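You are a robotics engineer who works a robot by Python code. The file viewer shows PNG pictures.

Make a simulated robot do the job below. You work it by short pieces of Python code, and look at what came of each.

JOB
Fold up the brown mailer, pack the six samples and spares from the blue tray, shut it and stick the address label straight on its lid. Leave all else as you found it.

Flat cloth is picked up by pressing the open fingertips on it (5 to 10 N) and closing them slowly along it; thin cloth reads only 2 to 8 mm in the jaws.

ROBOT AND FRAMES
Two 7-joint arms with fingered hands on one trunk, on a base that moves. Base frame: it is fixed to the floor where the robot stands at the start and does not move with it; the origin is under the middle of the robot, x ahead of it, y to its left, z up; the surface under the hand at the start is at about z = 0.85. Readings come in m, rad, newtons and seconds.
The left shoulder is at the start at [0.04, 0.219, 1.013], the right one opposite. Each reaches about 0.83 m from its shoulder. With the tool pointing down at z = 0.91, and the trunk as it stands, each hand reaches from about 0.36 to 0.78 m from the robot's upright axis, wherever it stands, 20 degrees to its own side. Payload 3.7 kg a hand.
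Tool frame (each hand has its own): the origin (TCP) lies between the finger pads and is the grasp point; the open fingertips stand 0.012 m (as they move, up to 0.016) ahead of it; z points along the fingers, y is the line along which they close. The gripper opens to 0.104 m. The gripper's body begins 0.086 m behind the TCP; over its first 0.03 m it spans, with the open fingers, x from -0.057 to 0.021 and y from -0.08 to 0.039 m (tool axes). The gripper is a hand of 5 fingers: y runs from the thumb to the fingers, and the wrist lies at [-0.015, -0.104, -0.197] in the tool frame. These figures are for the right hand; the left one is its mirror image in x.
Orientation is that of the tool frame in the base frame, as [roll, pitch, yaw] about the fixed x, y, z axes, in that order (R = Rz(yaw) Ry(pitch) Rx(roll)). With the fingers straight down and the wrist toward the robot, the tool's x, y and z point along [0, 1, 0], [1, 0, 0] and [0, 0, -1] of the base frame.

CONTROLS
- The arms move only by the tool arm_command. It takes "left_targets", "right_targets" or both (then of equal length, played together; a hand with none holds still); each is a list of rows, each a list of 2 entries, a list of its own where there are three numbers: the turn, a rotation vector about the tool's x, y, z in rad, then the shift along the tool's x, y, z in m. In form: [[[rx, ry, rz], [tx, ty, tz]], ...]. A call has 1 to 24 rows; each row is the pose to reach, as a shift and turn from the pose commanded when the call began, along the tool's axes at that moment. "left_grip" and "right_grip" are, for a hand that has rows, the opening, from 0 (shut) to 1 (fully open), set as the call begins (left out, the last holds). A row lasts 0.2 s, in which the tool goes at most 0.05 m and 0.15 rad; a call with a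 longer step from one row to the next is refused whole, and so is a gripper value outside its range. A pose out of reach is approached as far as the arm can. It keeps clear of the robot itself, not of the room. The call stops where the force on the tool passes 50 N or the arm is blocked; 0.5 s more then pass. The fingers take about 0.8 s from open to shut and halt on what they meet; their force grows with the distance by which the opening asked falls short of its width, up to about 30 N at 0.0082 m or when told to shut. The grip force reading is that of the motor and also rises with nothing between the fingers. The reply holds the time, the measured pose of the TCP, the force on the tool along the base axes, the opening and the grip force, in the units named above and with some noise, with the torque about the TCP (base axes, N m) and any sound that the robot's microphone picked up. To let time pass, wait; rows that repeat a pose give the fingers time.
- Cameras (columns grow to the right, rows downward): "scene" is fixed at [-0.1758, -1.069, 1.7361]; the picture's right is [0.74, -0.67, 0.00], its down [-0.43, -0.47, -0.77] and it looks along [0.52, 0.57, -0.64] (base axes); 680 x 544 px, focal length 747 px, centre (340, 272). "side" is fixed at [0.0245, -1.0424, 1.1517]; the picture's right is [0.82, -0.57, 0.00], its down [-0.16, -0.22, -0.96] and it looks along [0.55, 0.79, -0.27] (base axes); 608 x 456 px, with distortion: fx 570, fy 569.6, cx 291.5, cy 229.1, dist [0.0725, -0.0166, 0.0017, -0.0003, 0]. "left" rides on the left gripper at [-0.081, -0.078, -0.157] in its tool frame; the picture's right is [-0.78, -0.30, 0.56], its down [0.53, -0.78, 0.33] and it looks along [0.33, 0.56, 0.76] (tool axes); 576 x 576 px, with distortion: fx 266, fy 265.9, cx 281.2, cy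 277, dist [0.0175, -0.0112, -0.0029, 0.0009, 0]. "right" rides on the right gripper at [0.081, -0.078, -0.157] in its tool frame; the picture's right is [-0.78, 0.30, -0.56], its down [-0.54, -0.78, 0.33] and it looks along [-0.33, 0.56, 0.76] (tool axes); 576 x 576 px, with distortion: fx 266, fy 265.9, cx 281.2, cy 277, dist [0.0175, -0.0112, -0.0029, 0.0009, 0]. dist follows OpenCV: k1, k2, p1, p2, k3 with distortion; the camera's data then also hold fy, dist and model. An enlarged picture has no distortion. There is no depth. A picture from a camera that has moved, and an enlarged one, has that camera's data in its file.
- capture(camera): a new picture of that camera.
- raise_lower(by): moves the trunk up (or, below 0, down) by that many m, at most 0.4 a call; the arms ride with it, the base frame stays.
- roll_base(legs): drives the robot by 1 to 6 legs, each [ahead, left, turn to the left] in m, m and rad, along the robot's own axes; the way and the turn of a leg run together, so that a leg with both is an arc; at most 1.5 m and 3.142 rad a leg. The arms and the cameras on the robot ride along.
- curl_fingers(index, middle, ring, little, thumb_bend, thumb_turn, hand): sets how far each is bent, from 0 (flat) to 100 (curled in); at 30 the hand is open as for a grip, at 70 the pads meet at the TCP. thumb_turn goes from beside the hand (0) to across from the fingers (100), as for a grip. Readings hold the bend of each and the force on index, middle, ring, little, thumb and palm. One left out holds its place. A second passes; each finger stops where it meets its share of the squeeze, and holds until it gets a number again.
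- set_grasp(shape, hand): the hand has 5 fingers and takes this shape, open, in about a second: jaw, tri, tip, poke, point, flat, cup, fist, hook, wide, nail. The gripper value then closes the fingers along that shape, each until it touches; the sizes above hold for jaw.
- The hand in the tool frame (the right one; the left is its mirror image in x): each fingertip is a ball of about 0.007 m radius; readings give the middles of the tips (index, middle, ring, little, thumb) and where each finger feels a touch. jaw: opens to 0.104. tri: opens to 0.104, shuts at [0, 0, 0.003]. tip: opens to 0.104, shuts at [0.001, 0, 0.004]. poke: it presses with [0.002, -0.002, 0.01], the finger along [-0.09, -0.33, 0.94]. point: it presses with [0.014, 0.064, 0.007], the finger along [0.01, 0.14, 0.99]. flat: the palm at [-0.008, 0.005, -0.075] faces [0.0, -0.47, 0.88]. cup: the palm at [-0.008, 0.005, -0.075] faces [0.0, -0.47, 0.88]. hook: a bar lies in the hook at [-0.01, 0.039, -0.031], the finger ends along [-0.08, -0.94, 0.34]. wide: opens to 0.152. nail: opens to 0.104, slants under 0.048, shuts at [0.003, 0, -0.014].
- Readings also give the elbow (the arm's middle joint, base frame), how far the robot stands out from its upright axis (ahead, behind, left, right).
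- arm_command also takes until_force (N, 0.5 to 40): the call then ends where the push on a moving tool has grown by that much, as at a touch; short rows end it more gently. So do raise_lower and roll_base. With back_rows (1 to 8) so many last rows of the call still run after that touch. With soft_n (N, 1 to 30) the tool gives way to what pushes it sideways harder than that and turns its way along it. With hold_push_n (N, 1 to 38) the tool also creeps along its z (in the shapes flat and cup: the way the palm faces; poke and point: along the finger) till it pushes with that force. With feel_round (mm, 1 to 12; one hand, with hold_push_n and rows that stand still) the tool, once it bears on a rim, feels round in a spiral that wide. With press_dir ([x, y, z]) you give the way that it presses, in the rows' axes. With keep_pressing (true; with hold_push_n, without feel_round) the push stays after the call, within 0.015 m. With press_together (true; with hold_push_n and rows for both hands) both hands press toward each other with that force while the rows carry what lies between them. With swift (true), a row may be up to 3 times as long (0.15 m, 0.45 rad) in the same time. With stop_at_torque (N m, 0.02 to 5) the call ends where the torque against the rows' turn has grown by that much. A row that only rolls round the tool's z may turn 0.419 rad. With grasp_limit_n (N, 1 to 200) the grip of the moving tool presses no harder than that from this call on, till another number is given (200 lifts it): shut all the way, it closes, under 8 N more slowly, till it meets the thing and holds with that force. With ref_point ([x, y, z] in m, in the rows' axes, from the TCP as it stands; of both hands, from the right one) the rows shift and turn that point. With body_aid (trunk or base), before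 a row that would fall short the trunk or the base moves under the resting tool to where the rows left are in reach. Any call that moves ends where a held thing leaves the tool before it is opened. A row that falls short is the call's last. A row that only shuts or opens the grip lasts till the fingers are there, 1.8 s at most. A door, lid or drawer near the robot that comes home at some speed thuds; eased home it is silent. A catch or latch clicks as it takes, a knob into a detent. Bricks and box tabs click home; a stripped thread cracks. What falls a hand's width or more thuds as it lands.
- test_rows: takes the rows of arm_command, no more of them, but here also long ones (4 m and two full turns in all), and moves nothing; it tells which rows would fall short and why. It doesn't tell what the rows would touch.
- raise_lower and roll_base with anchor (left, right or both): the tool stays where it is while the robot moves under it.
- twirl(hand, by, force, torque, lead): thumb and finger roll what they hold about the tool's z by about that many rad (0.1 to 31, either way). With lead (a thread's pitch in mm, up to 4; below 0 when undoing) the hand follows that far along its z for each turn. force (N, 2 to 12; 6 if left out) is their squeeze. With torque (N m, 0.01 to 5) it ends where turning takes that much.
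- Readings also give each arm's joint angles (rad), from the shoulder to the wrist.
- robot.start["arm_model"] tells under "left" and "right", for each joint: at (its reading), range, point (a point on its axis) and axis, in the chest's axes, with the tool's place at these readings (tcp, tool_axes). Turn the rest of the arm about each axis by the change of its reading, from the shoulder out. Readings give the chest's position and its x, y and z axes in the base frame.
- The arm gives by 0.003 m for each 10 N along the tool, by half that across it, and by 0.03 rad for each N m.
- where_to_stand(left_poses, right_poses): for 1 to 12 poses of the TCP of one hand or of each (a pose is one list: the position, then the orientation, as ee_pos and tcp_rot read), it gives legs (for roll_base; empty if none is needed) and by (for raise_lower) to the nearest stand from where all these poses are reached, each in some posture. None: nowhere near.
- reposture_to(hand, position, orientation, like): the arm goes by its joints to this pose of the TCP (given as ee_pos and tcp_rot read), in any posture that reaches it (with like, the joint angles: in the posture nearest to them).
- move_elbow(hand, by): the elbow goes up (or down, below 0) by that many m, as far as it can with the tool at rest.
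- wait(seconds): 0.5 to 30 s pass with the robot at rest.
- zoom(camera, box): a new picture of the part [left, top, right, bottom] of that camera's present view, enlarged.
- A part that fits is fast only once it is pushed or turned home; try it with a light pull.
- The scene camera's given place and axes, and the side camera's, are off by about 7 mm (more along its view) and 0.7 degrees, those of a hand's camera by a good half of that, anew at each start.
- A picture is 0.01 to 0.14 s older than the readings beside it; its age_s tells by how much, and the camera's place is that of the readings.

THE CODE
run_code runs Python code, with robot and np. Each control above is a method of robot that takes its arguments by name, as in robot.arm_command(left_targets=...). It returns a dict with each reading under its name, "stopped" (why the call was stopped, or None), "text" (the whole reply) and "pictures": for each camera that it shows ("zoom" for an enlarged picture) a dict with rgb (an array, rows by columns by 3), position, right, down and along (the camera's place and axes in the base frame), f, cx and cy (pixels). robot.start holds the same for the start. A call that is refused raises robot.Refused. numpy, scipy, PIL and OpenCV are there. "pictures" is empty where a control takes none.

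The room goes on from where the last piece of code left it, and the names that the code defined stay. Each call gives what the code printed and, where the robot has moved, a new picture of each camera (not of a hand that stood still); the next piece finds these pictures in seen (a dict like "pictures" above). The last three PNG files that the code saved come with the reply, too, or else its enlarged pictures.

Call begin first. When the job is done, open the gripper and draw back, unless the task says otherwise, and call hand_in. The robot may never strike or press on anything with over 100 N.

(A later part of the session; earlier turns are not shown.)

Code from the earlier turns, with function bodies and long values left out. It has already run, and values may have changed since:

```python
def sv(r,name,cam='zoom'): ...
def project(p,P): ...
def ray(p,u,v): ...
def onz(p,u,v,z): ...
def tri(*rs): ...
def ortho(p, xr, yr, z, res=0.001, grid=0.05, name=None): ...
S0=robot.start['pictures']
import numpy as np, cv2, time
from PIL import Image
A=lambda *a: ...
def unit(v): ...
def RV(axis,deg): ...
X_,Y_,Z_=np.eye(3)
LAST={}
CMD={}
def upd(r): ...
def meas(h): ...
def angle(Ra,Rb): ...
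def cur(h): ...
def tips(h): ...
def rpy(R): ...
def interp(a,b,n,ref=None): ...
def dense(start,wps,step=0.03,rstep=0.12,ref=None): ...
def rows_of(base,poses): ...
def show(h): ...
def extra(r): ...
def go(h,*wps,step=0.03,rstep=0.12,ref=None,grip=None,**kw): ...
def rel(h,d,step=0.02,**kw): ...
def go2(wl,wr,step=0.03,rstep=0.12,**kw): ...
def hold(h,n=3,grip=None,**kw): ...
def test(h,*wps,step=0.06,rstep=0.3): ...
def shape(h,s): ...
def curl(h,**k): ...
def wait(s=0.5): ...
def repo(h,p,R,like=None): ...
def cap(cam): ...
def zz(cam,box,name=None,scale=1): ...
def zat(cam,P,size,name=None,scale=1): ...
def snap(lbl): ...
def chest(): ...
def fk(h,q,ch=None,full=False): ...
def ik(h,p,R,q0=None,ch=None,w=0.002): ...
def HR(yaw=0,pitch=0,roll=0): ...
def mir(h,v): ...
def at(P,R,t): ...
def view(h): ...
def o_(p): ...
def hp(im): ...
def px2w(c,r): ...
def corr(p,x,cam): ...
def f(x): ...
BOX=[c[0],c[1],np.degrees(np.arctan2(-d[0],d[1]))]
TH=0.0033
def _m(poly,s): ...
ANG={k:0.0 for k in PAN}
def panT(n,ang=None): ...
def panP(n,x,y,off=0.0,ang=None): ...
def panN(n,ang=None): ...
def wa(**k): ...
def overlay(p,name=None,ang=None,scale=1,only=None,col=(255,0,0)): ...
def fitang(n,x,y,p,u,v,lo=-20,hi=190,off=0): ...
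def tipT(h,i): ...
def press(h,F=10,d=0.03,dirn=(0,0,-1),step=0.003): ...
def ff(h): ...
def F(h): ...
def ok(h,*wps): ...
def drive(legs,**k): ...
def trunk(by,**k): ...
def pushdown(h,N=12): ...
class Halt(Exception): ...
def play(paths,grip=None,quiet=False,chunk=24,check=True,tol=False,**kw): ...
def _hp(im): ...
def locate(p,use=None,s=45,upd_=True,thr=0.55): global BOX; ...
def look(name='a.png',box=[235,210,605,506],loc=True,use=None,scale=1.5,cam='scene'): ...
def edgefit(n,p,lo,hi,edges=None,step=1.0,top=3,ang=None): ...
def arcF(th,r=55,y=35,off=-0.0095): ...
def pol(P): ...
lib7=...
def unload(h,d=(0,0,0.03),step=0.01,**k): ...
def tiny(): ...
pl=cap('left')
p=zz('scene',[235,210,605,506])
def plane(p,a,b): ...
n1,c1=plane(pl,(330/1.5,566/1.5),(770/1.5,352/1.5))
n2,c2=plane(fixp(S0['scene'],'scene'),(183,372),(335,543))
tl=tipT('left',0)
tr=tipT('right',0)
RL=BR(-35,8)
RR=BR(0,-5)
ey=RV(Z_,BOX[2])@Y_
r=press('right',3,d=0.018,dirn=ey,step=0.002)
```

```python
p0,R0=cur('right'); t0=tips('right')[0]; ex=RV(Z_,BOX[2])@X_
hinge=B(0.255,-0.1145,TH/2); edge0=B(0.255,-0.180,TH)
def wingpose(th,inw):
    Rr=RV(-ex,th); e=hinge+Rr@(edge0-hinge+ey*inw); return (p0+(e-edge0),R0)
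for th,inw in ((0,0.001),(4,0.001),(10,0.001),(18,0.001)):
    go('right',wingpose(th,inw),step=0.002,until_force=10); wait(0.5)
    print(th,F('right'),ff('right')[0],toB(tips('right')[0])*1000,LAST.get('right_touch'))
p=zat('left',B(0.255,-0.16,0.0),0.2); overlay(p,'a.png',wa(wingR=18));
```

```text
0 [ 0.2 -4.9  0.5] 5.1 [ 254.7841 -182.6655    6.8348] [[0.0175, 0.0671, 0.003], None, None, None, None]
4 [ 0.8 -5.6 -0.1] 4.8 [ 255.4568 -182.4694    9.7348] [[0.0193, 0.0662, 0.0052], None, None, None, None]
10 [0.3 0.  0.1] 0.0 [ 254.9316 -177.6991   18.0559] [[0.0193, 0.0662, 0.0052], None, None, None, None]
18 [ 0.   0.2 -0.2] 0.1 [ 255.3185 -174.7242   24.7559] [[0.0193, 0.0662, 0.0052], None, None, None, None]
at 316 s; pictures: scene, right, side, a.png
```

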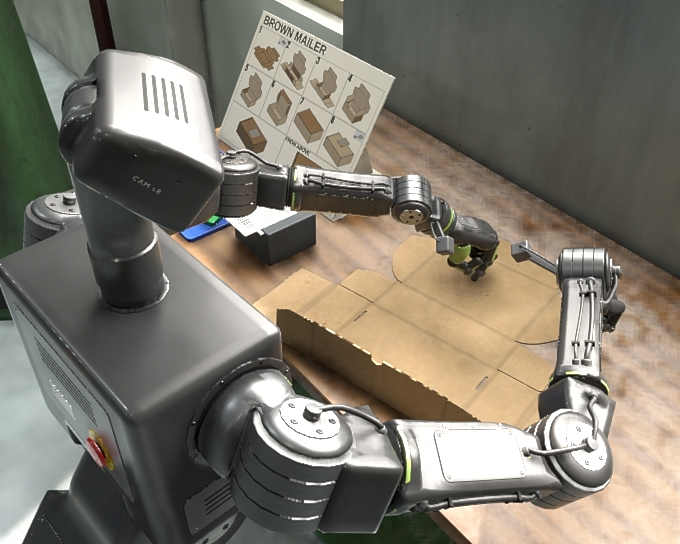

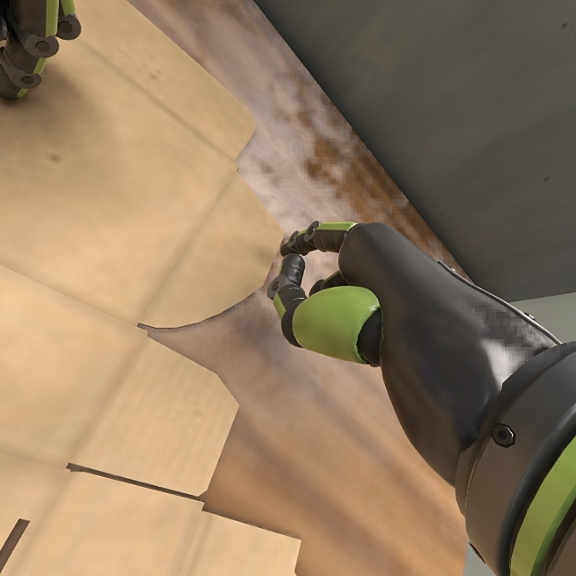

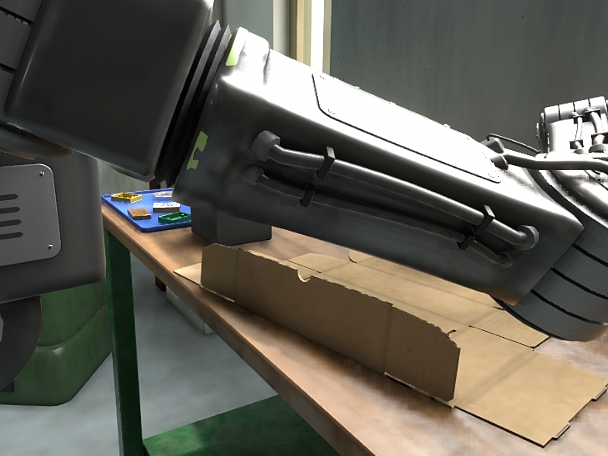

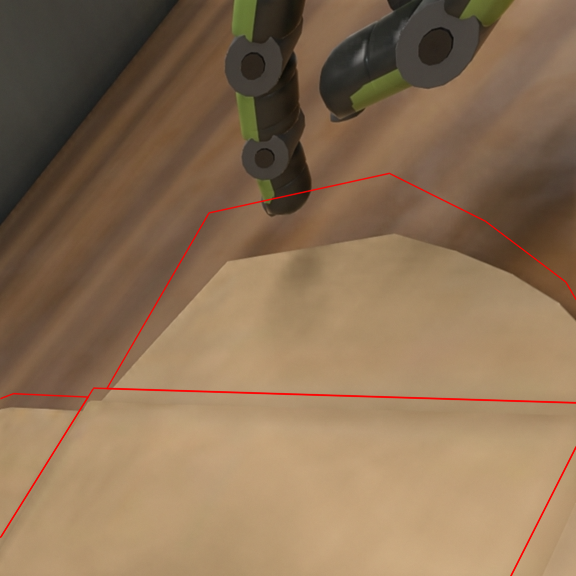

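```python
rel('right',(0,-0.015,0.03))
unload('left',(0,0,0.03))
p=cap('right'); locate(p); p=zz('scene',[235,210,605,506]); locate(p)
RL=BR(-40,10); tl=tipT('left',0)
go('left',at(B(0.245,0.05,0.025),RL,tl)); press('left',3); pushdown('left',27)
RR=BR(-35,0); tr=tipT('right',0)
go('right',at(B(0.255,-0.196,0.04),RR,tr),at(B(0.255,-0.196,0.016),RR,tr),step=0.03)
press('right',1.5,d=0.02,step=0.002); wait(0.5); print(toB(tips('right')[0])*1000,ff('right'),LAST.get('right_touch'))
rel('right',(0,0,0.0005))
ey=RV(Z_,BOX[2])@Y_
r=press('right',3.5,d=0.02,dirn=ey,step=0.002); wait(0.5); print(r['stopped'],toB(tips('right')[0])*1000,ff('right'),F('right'),LAST.get('right_touch'),LAST['right_fingertips'][0])
tiny()
```

```text
locate 3 of 8 shift [-4.9 -1.2] 1.19 -> [ 0.4571 -0.5374  8.6045]
locate 9 of 11 shift [-0.1  0. ] 0.04 -> [ 0.457  -0.5373  8.649 ]
left p [ 0.6967 -0.4489  0.8625] rpy [168.6   0.1  58.6] F [0.8, 1.4, 28.0] gap 0.0 ff [27.7, 0.0, 0.0, 0.0, 0.0, 0.0] q [ 1.22  0.44 -1.4   1.16  1.08 -0.64  0.27]
[ 254.2234 -196.8238    5.1977] [1.3, 0.1, 0.0, 0.0, 0.0, 0.0] [[0.0127, 0.0628, 0.0061], None, None, None, None]
None [ 254.4206 -176.6377    8.6865] [1.9, 0.0, 0.1, 0.0, 0.0, 0.0] [ 1.5 -1.   1.6] [[0.0136, 0.0631, 0.0053], None, None, None, None] [0.0134, 0.0627, -0.0006]
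at 332 s; pictures: scene, right, left, side, z.png
```

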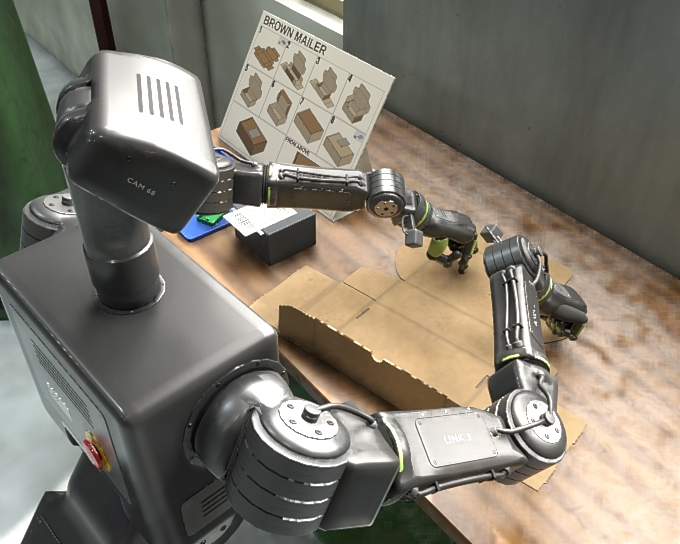

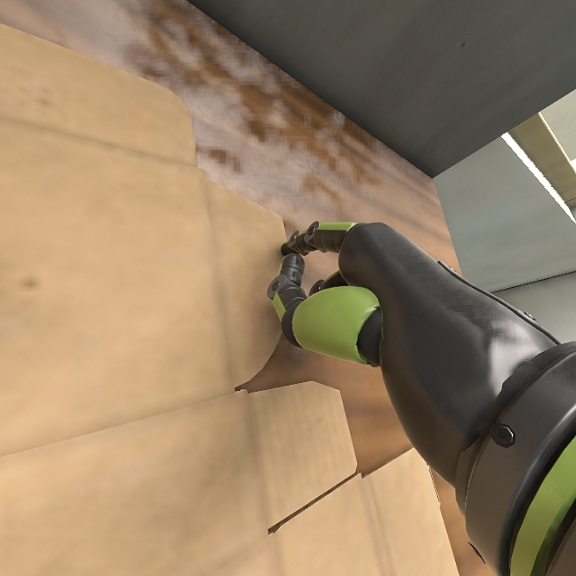

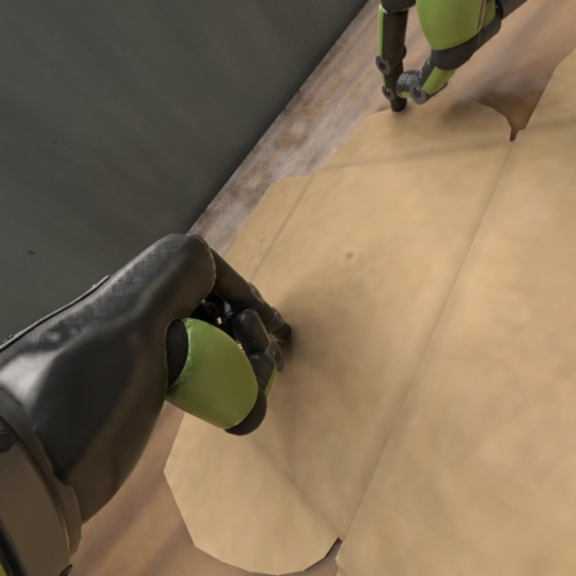

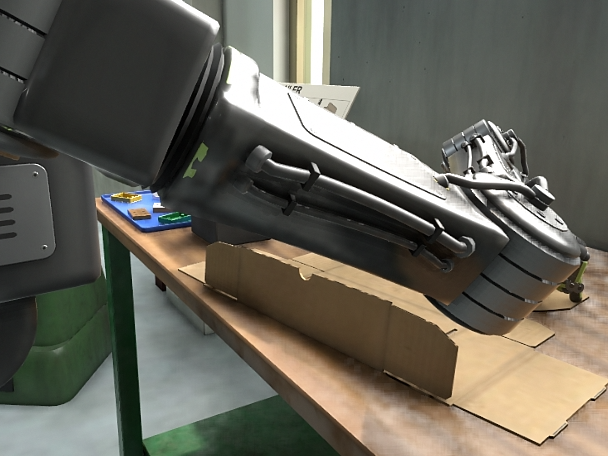

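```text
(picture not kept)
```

```python
unload('right',(0,0,0.05))
go('right',(B(0.20,-0.22,0.09),BR(20)),step=0.03)
shape('right','nail'); hold('right',3,grip=0.4); wait(0.5); print(LAST['right_fingertips'])
curl('right',index=100); wait(0.8); print(LAST['right_fingertips'],LAST['right_bend'])
tt=tipT('right',4); RR=BR(50,3)
n=RV(Z_,BOX[2])@A(0.535,0.845,0)
S=B(0.212,-0.172,0)-n*0.016
go('right',at(S+A(0,0,0.06),RR,tt),at(S+A(0,0,0.02),RR,tt),step=0.03)
press('right',2,d=0.02,step=0.002); wait(0.5); print(toB(tips('right'))*1000,ff('right'),LAST.get('right_touch'))
r=press('right',4,d=0.02,dirn=n,step=0.002); wait(0.5); print(r['stopped'],toB(tips('right')[4])*1000,ff('right'),F('right'),LAST.get('right_touch'),LAST['right_fingertips'][4])
zat('right',tips('right')[4],0.08,'a.png'); zat('left',tips('right')[4],0.10,'b.png');
```

```text
[[0.0004, 0.028, -0.0144], [-0.0091, -0.0042, -0.0472], [-0.0247, -0.0068, -0.0562], [-0.0366, -0.0087, -0.0612], [0.0012, -0.029, -0.0146]]
[[0.0052, -0.0096, -0.0531], [-0.0091, -0.0042, -0.0472], [-0.0247, -0.0068, -0.0562], [-0.0366, -0.0087, -0.0612], [0.0012, -0.029, -0.0146]] [97.0, 93.0, 95.0, 96.0, 42.0, 100.0]
[[ 214.07   -165.3921   51.6237]
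 [ 226.5363 -173.2199   41.889 ]
 [ 236.5163 -185.6211   50.7055]
 [ 244.2441 -194.9383   55.5728]
 [ 203.7939 -184.1792    8.028 ]] [0.0, 0.1, 0.0, 0.0, 0.1, 0.0] [[0.0136, 0.0631, 0.0053], None, None, None, None]
stopped in row 8 (right hand): the force on the tool changed by as much as was asked; the commanded pose now lies on the row's line, as far along as the tool got [ 209.3621 -175.7287    8.4553] [0.0, 0.0, 0.0, 0.1, 1.6, 0.0] [-0.2 -0.9  0.6] [None, None, None, None, [0.0044, -0.0246, -0.0075]] [0.0012, -0.029, -0.0146]
at 349 s; pictures: scene, right, left, side, a.png, b.png
```

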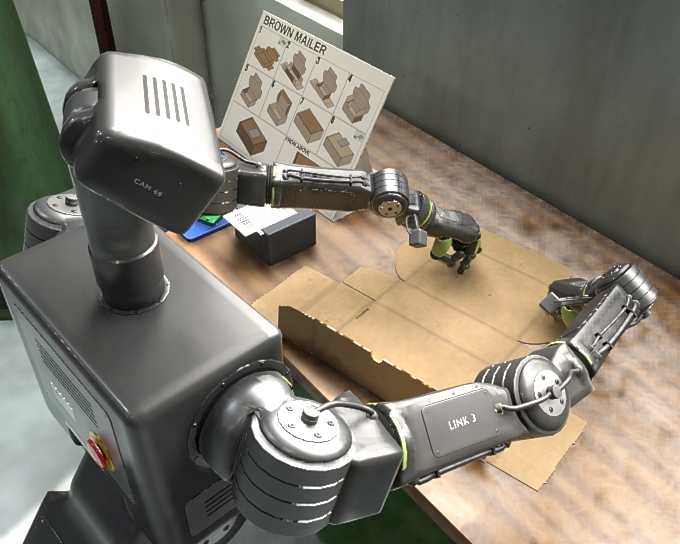

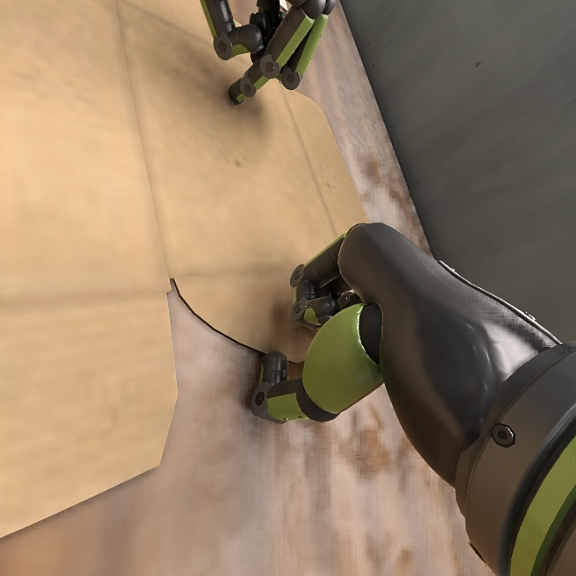

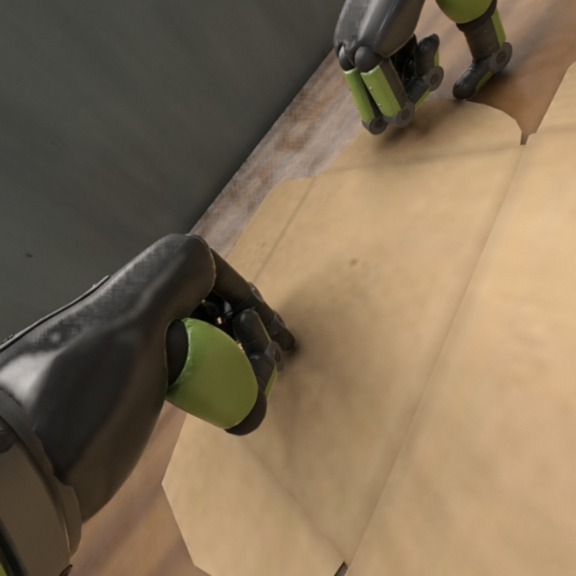

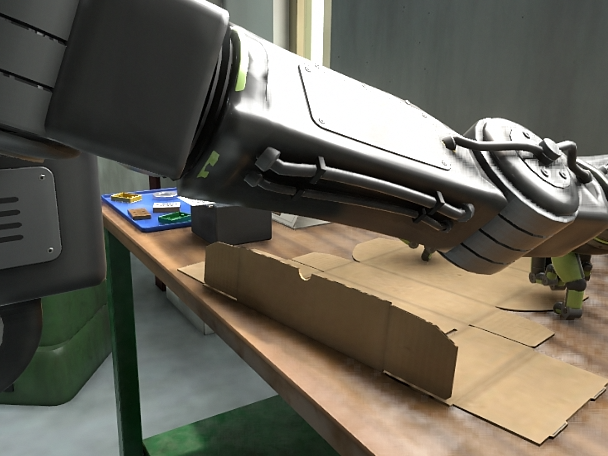

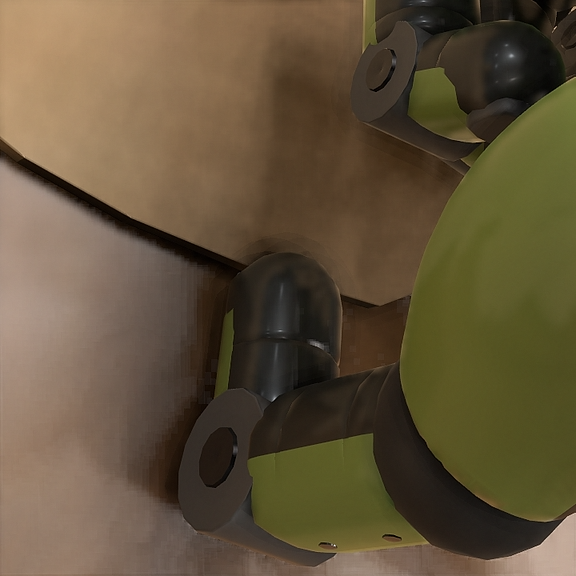

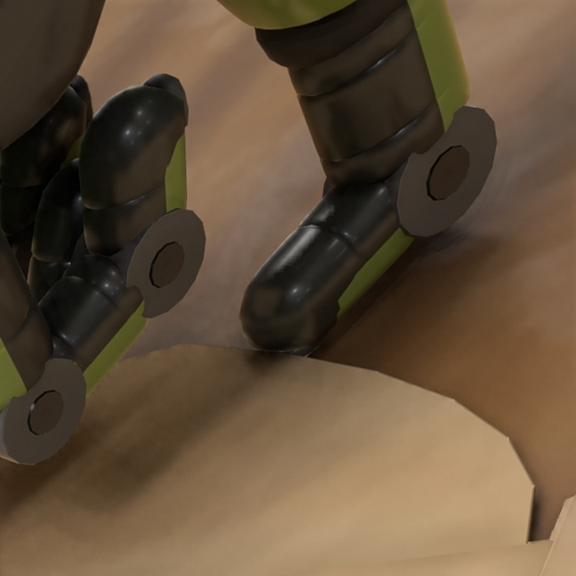

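```python
def pdir(h,v): return (cur(h)[1].T@unit(v)).tolist()
hold('right',5,hold_push_n=6,press_dir=pdir('right',n)); print(F('right'),ff('right'),toB(tips('right')[4])*1000)
for dz in (0.003,0.003,0.004):
    p,R=cur('right'); play({'right':[(p+A(0,0,dz*k/3),R) for k in (1,2,3,3,3)]},hold_push_n=6,press_dir=pdir('right',n),quiet=True)
    print(F('right'),ff('right'),toB(tips('right')[4])*1000,LAST.get('right_touch'))
    if ff('right')[4]<1.5: break
zat('right',tips('right')[4],0.08,'a.png'); zat('left',tips('right')[4],0.10,'b.png');
```

```text
[-2.4 -4.8  2.7] [0.0, 0.0, 0.0, 0.0, 6.4, 0.0] [ 208.6525 -176.1051    7.7002]
[-2.  -4.1  0.3] [0.0, 0.0, 0.0, 0.0, 5.6, 0.2] [ 207.3104 -176.0135    9.3747] [None, None, None, None, [0.0049, -0.0258, -0.0075]]
[-2.3 -4.7 -0.9] [0.0, 0.0, 0.1, 0.0, 5.7, 0.0] [ 207.7811 -175.5793   12.6747] [None, None, None, None, [0.0056, -0.0255, -0.007]]
[-2.8 -3.7 -1.3] [0.0, 0.0, 0.0, 0.1, 4.3, 0.0] [ 209.6656 -174.6299   15.2913] [None, None, None, None, [0.0069, -0.026, -0.0075]]
at 354 s; pictures: scene, right, side, a.png, b.png
```

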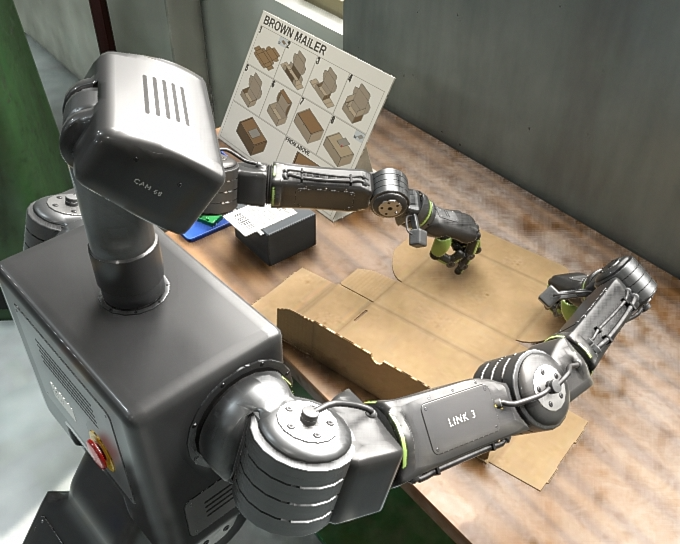

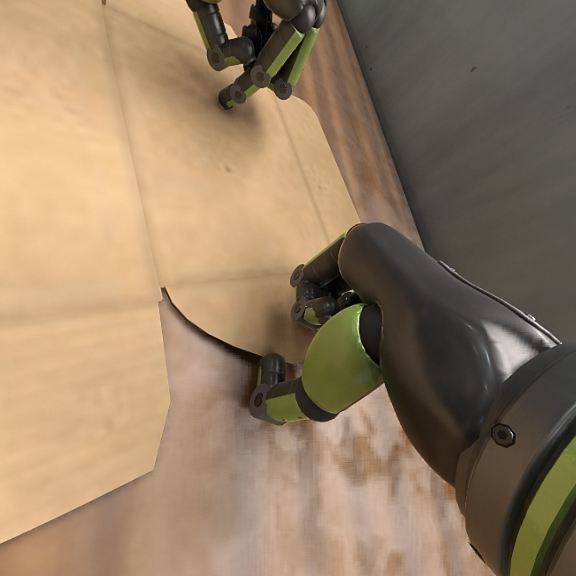

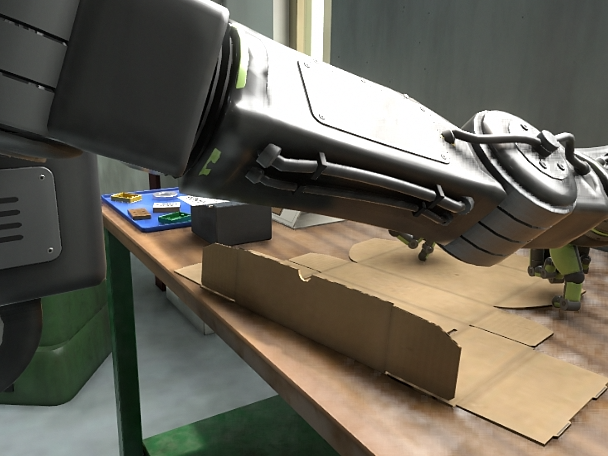

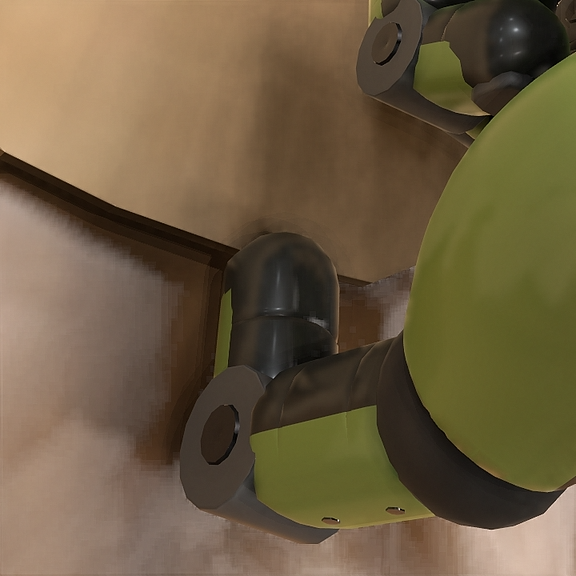

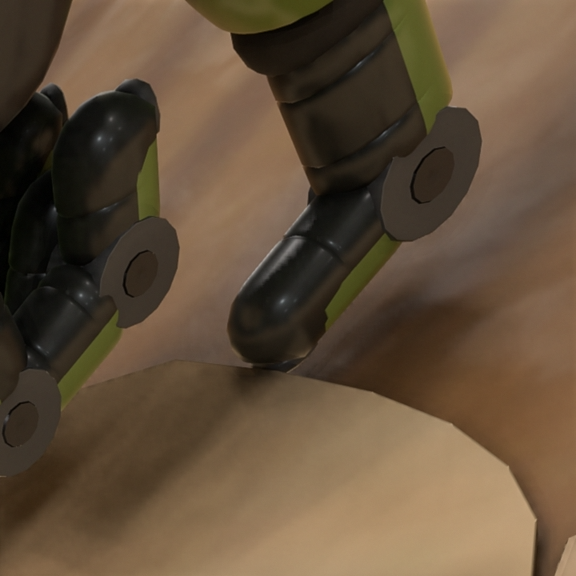

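```python
ey=RV(Z_,BOX[2])@Y_
rr=0.057; ph=np.degrees(np.arcsin(0.007/rr))
def arcstep(h,ph0,ph1,rr,inw,push=None,n=4):
    p,R=cur(h); P=[]
    for t in np.linspace(ph0,ph1,n+1)[1:]:
        P.append((p+A(0,0,rr*(np.sin(np.radians(t))-np.sin(np.radians(ph0))))+inw*rr*(np.cos(np.radians(ph0))-np.cos(np.radians(t))),R))
    if push:
        pm=np.radians(ph1); d=inw*np.cos(pm)-Z_*np.sin(pm)
        return play({h:P+[P[-1]]},hold_push_n=push,press_dir=pdir(h,d),quiet=True)
    return play({h:P},until_force=10)
for p1 in (14,22,30,38,46):
    arcstep('right',ph,p1,rr,ey,push=5); ph=p1
    print(p1,F('right'),ff('right'),toB(tips('right')[4])*1000,LAST.get('right_touch'))
    if ff('right')[4]<1.0: break
zat('right',tips('right')[4],0.12,'a.png'); zat('left',tips('right')[4],0.15,'b.png');
```

```text
14 [-3.4 -4.7 -0.4] [0.1, 0.1, 0.0, 0.0, 5.4, 0.0] [ 211.6843 -171.961    22.7289] [None, None, None, None, [0.006, -0.0271, -0.0064]]
22 [ 0.3 -0.6 -1.4] [0.0, 0.1, 0.1, 0.1, 0.0, 0.0] [ 212.3079 -163.5412   32.8074] [None, None, None, None, [0.006, -0.0271, -0.0064]]
at 357 s; pictures: scene, right, side, a.png, b.png
```

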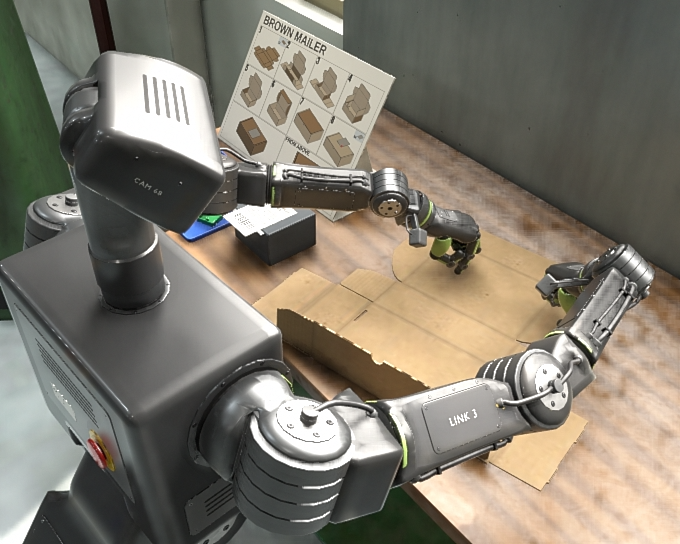

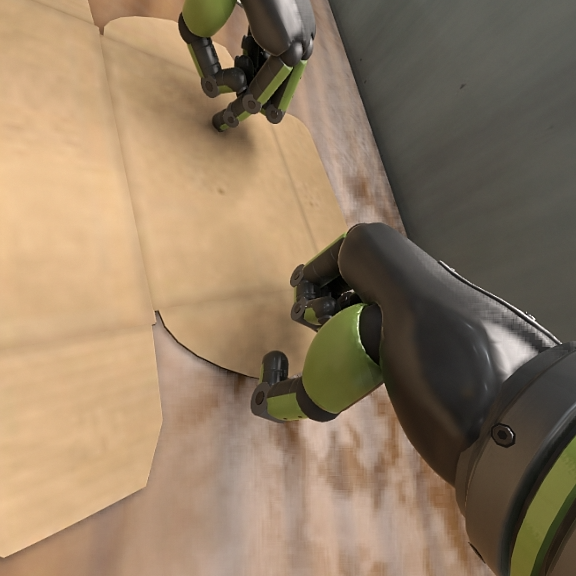

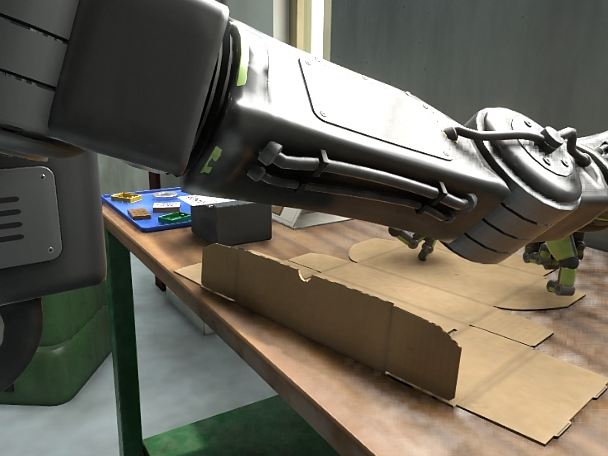

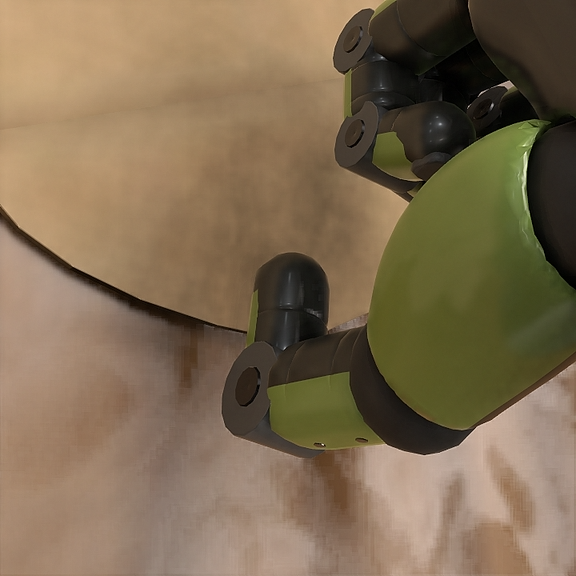

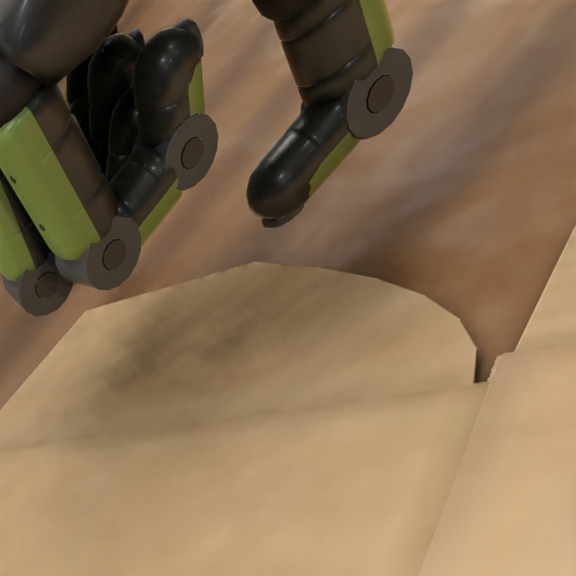

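```python
p=zz('scene',[235,210,605,506]); locate(p)
p=cap('right'); locate(p,upd_=False)
pr=zat('right',B(0.2,-0.15,0),0.2); ps=zat('side',B(0.22,-0.15,0.0),0.25); pl=zat('left',B(0.22,-0.15,0),0.2)
for q in (pr,ps,pl): print(edgefit('wingR',q,-2,25,step=0.5))
ANG['wingR']=edgefit('wingR',pl,-2,25,step=0.5)[0][0]
overlay(ps,'a.png',scale=1.5); overlay(pl,'b.png');
```

```text
locate 6 of 9 shift [ 1.3 -0.2] 0.24 -> [ 0.4584 -0.5373  8.8877]
locate 2 of 8 shift [-47.1  11.5] -17.05 -> [ 0.41   -0.5332 -8.1672]
[(6.5, 30.1), (-2.0, 25.0), (1.5, 24.8)]
[(1.5, 47.6), (-2.0, 41.6), (17.0, 24.7)]
[(0.0, 32.9), (10.5, 17.5), (20.5, 16.6)]
at 357 s; pictures: a.png, b.png
```

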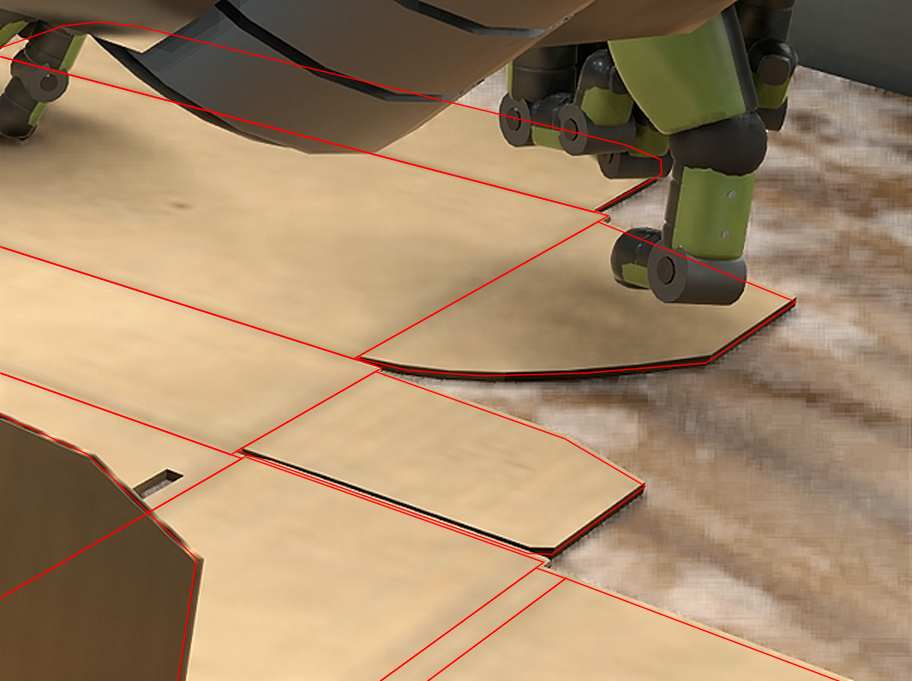

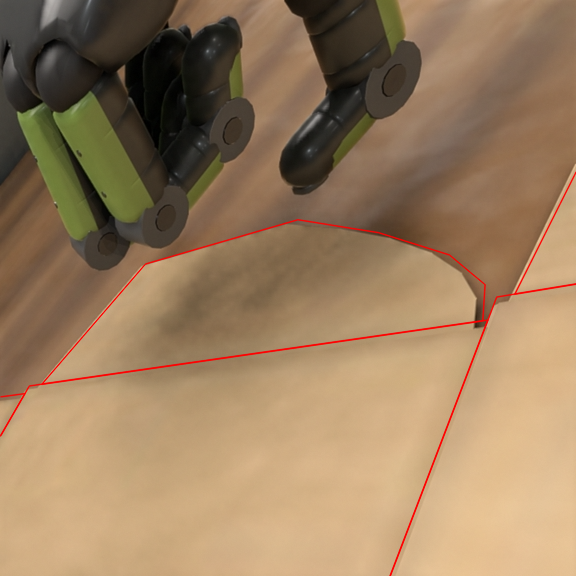

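```python
tt=tipT('right',4); RR=BR(54,3)
n=RV(Z_,BOX[2])@A(0.535,0.845,0); ey=RV(Z_,BOX[2])@Y_
S=B(0.217,-0.175,0)-n*0.014
go('right',at(S+A(0,0,0.035),RR,tt),at(S+A(0,0,0.016),RR,tt),step=0.02)
press('right',2,d=0.015,step=0.002); wait(0.5); print(toB(tips('right')[4])*1000,ff('right'))
r=press('right',4,d=0.02,dirn=n,step=0.002)
hold('right',5,hold_push_n=7,press_dir=pdir('right',n)); print(F('right'),ff('right'),toB(tips('right')[4])*1000,LAST.get('right_touch'))
nailT=tipT('right',4)+A(0.002,0.0045,0.007)
def nailstep(h,dz,din,dpitch,inw,n,push,k=4,nailT=None):
    p,R=cur(h); c=p+R@nailT; ax=np.cross(n,Z_); P=[]
    for t in np.linspace(0,1,k+1)[1:]:
        Rn=RV(ax,dpitch*t)@R; P.append((c+A(0,0,dz*t)+inw*din*t-Rn@nailT,Rn))
    return play({h:P+[P[-1]]},hold_push_n=push,press_dir=pdir(h,n),quiet=True)
for dz,din,dp,push in ((0.007,0.0004,8,7),(0.007,0.0012,10,6),(0.008,0.0025,8,5),(0.008,0.004,0,4),(0.009,0.006,0,3.5)):
    nailstep('right',dz,din,dp,ey,n,push,nailT=nailT)
    print(F('right'),ff('right'),toB(tips('right')[4])*1000,LAST.get('right_touch'))
    if ff('right')[4]<1.0: break
zat('side',tips('right')[4],0.2,'a.png'); zat('left',tips('right')[4],0.15,'b.png');
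```

```text
Traceback (most recent call last):
  File "code40", line 5, in <module>
    press('right',2,d=0.015,step=0.002); wait(0.5); print(toB(tips('right')[4])*1000,ff('right'))
    ~~~~~^^^^^^^^^^^^^^^^^^^^^^^^^^^^^^
Halt: not moved: right hand would fall short: row 6, 7, 8 (row 6: the arm is stretched; short by 0.003 m and 0.0 rad; the last pose is in reach with the trunk moved by -0.05 m; with body_aid the robot looks for a place from which the rows are in reach)
at 358 s; pictures: scene, right, side
```

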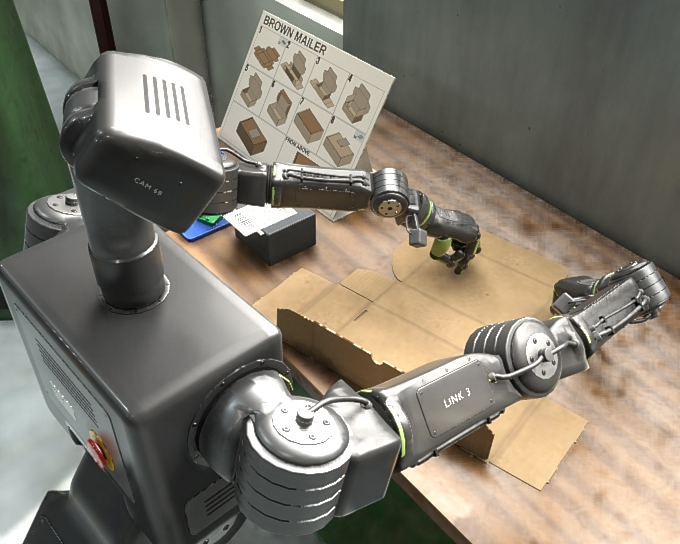

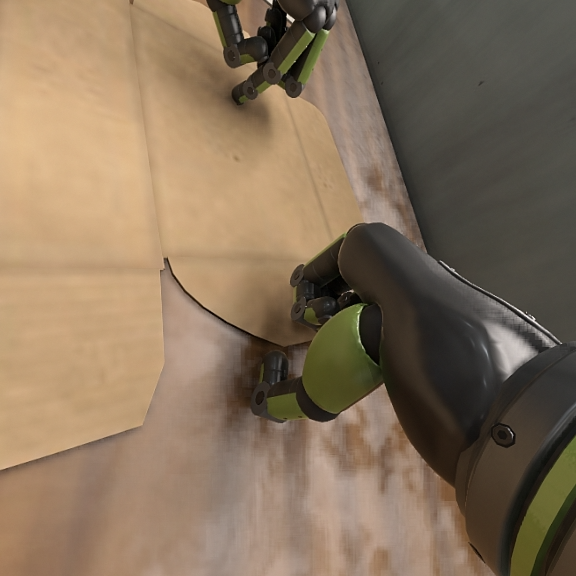

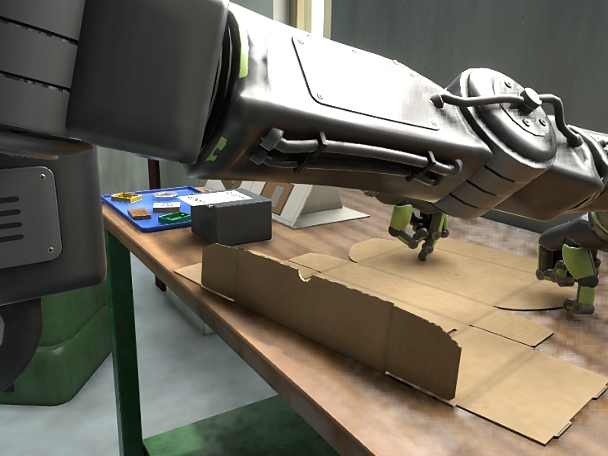

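```python
unload('left',(0,0,0.04)); rel('right',(-0.03,0,0.03))
drive([[0.03,0,0.18]],anchor='both'); CMD.clear()
p=zz('scene',[235,210,605,506]); locate(p)
RL=BR(-35,12); tl=tipT('left',0)
go('left',at(B(0.225,0.02,0.025),RL,tl)); press('left',3); pushdown('left',28)
tt=tipT('right',4); RR=BR(56,3)
n=RV(Z_,BOX[2])@A(0.535,0.845,0); ey=RV(Z_,BOX[2])@Y_
S=B(0.217,-0.175,0)-n*0.014
go('right',at(S+A(0,0,0.035),RR,tt),at(S+A(0,0,0.016),RR,tt),step=0.02)
press('right',2,d=0.015,step=0.002); wait(0.5); print(toB(tips('right')[4])*1000,ff('right')); show('right')
r=press('right',4,d=0.02,dirn=n,step=0.002)
hold('right',5,hold_push_n=7,press_dir=pdir('right',n)); print(F('right'),ff('right'),toB(tips('right')[4])*1000,LAST.get('right_touch'))
nailT=tipT('right',4)+A(0.002,0.0045,0.007)
def nailstep(h,dz,din,dpitch,inw,n,push,k=4,nailT=None):
    p,R=cur(h); c=p+R@nailT; ax=np.cross(n,Z_); P=[]
    for t in np.linspace(0,1,k+1)[1:]:
        Rn=RV(ax,dpitch*t)@R; P.append((c+A(0,0,dz*t)+inw*din*t-Rn@nailT,Rn))
    return play({h:P+[P[-1]]},hold_push_n=push,press_dir=pdir(h,n),quiet=True)
for dz,din,dp,push in ((0.007,0.0004,8,7),(0.007,0.0012,10,6),(0.008,0.0025,8,5),(0.008,0.004,0,4),(0.009,0.006,0,3.5)):
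    nailstep('right',dz,din,dp,ey,n,push,nailT=nailT)
    print(F('right'),ff('right'),toB(tips('right')[4])*1000,LAST.get('right_touch'))
    if ff('right')[4]<1.0: break
zat('side',tips('right')[4],0.2,'a.png'); zat('left',tips('right')[4],0.15,'b.png');
```

```text
base [0.0594, -0.5196, 0.178] None 
locate 9 of 11 shift [-4.8  2.9] 0.45 -> [ 0.4531 -0.5351  9.3394]
left p [ 0.6746 -0.4769  0.8635] rpy [166.7   0.2  64.3] F [-1.4, 3.4, 27.6] gap 0.0 ff [28.8, 0.1, 0.0, 0.1, 0.0, 0.1] q [ 1.19  0.23 -1.41  1.26  0.76 -0.73  0.59]
[ 210.1482 -187.2523    7.2103] [0.0, 0.1, 0.1, 0.1, 0.5, 0.0]
right p [ 0.7046 -0.6589  0.8443] rpy [176.8   0.2 155.2] F [-0.5, 0.4, 1.1] gap 0.0339 ff [0.0, 0.1, 0.1, 0.1, 0.5, 0.0] q [ 0.94  0.61 -0.72  1.04  1.42 -1.17 -0.86]
[-3.  -5.7  2.3] [0.0, 0.0, 0.1, 0.0, 7.3, 0.0] [ 216.2958 -179.1354    6.8133] [None, None, None, None, [0.0052, -0.0261, -0.0078]]
[-3.5 -7.2  1. ] [0.0, 0.1, 0.1, 0.1, 7.7, 0.0] [ 215.8255 -178.528    12.1838] [None, None, None, None, [0.005, -0.0272, -0.0064]]
[-4.2 -6.2  0.1] [0.0, 0.0, 0.0, 0.0, 6.8, 0.0] [ 214.1504 -179.1766   15.7516] [None, None, None, None, [-0.0011, -0.026, -0.0061]]
[-2.4 -4.2  0.1] [0.0, 0.0, 0.0, 0.0, 5.3, 0.0] [ 214.2092 -178.0068   23.4537] [None, None, None, None, [-0.0015, -0.0261, -0.0059]]
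[ 0.3 -0.4  0.5] [0.0, 0.0, 0.1, 0.0, 0.0, 0.0] [ 217.377  -169.6219   34.1049] [None, None, None, None, [-0.0015, -0.0261, -0.0059]]
at 382 s; pictures: scene, right, left, side, a.png, b.png
```

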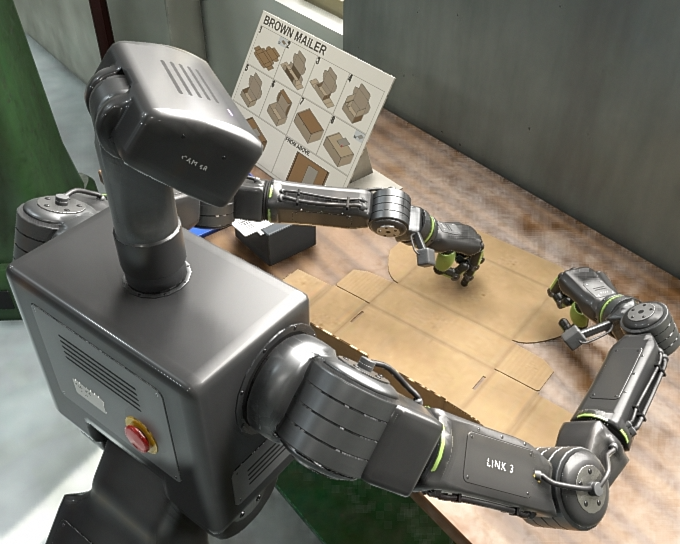

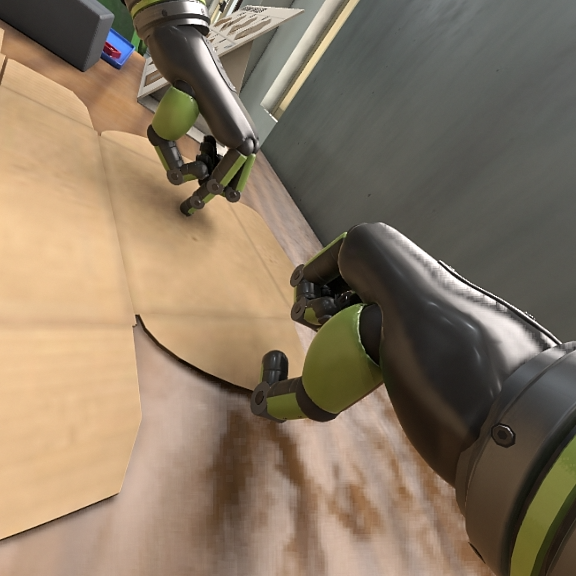

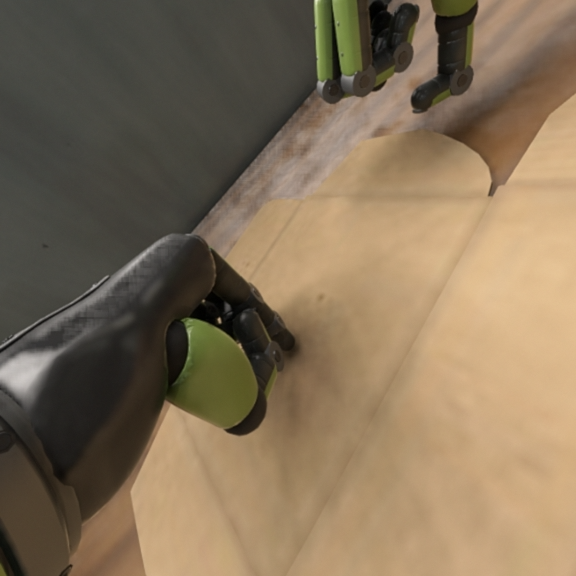

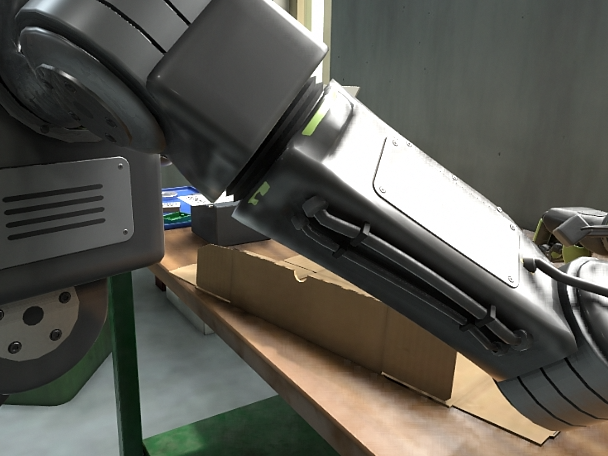

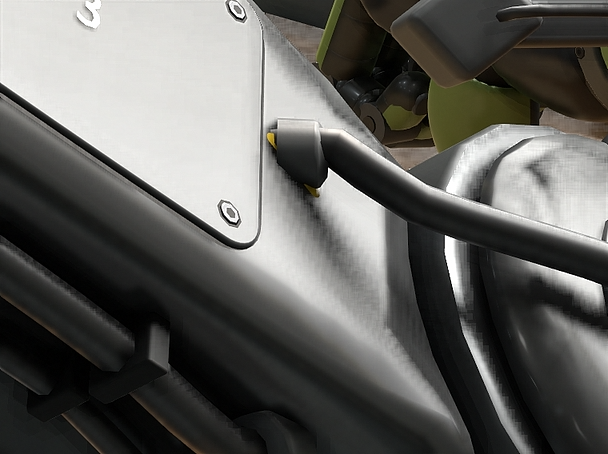

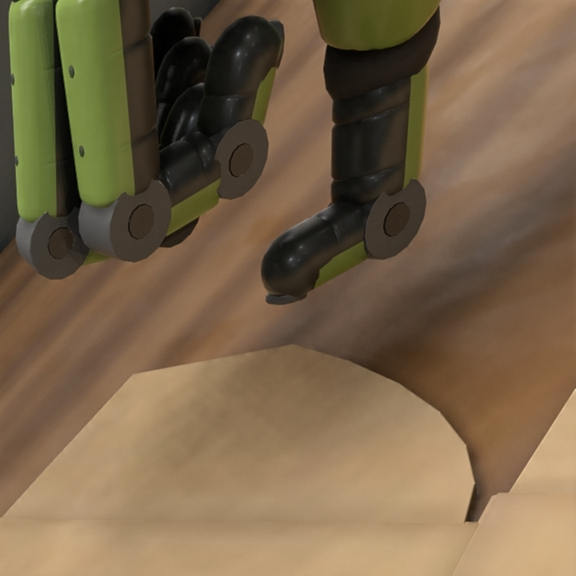

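```python
p=zz('scene',[235,210,605,506]); locate(p)
print(edgefit('wingR',p,-2,25,step=0.5))
pr=zat('right',B(0.2,-0.15,0),0.2); pl=zat('left',B(0.22,-0.15,0),0.2)
for q in (pr,pl): print(edgefit('wingR',q,-2,25,step=0.5))
overlay(pr,'a.png',scale=1.3); overlay(pl,'b.png');
print(LAST['right_elbow'])
```

```text
locate 9 of 11 shift [-0.1 -0. ] 0.06 -> [ 0.4531 -0.5352  9.3977]
[(7.0, 40.9), (3.0, 39.5), (-1.5, 37.5)]
[(3.5, 34.0), (-2.0, 23.5), (14.5, 20.6)]
[(1.0, 38.0), (14.5, 15.0), (17.0, 14.3)]
[0.3602, -0.8734, 0.9849]
at 382 s; pictures: a.png, b.png
```

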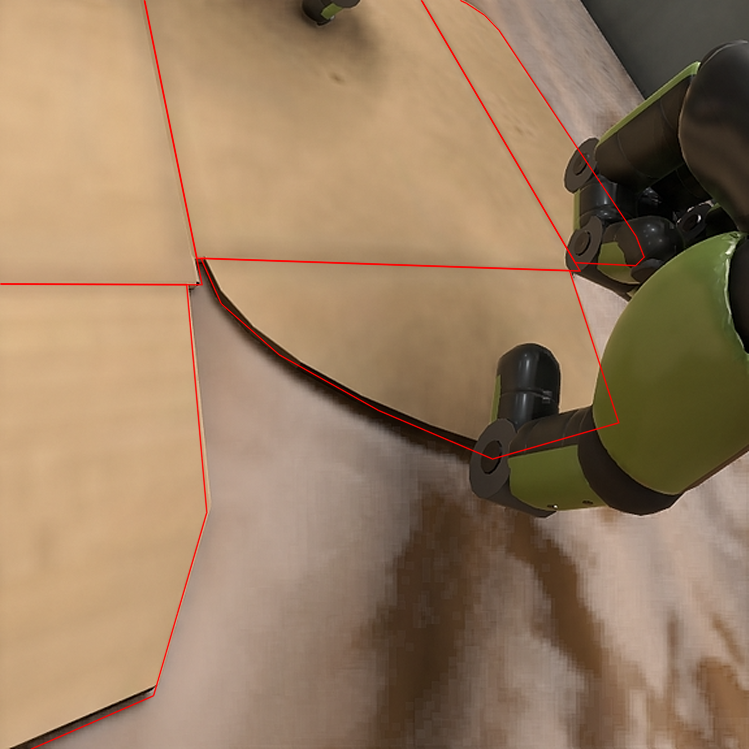

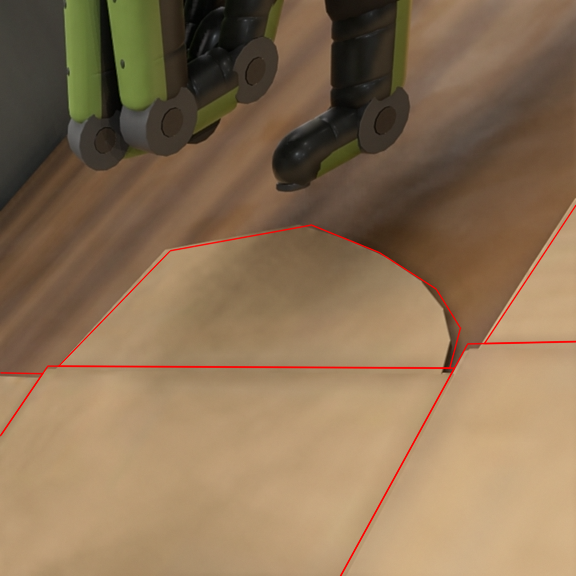

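```python
tt=tipT('right',4); RR=BR(58,3)
n=RV(Z_,BOX[2])@A(0.535,0.845,0); ey=RV(Z_,BOX[2])@Y_
S=B(0.217,-0.175,0)-n*0.014
go('right',at(S+A(0,0,0.035),RR,tt),at(S+A(0,0,0.016),RR,tt),step=0.02)
press('right',2,d=0.015,step=0.002); wait(0.5); print(toB(tips('right')[4])*1000,ff('right'))
r=press('right',4,d=0.02,dirn=n,step=0.002)
hold('right',5,hold_push_n=8,press_dir=pdir('right',n)); print(F('right'),ff('right'),toB(tips('right')[4])*1000,LAST.get('right_touch'))
p,R=cur('right'); P=[]; rr=0.061; ph0=3
for t in np.linspace(ph0,48,13)[1:]:
    P.append((p+A(0,0,rr*(np.sin(np.radians(t))-np.sin(np.radians(ph0))))+ey*rr*(np.cos(np.radians(ph0))-np.cos(np.radians(t))),R))
play({'right':P},hold_push_n=8,press_dir=pdir('right',n*0.9-Z_*0.35),quiet=True)
print(F('right'),ff('right'),toB(tips('right')[4])*1000,LAST.get('right_touch'))
zat('left',tips('right')[4],0.18,'b.png');
```

```text
[ 207.6245 -187.5714    8.0633] [0.0, 0.1, 0.1, 0.0, 0.1, 0.0]
[-2.5 -7.1  1.9] [0.0, 0.0, 0.0, 0.0, 9.4, 0.1] [ 216.1004 -176.09      6.9378] [None, None, None, None, [0.0009, -0.0252, -0.0089]]
[-3.  -7.7  3.5] [0.1, 0.1, 0.0, 0.0, 7.7, 0.0] [ 216.6692 -157.5655   50.465 ] [None, None, None, None, [0.0025, -0.0273, -0.0067]]
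at 392 s; pictures: scene, right, side, b.png
```

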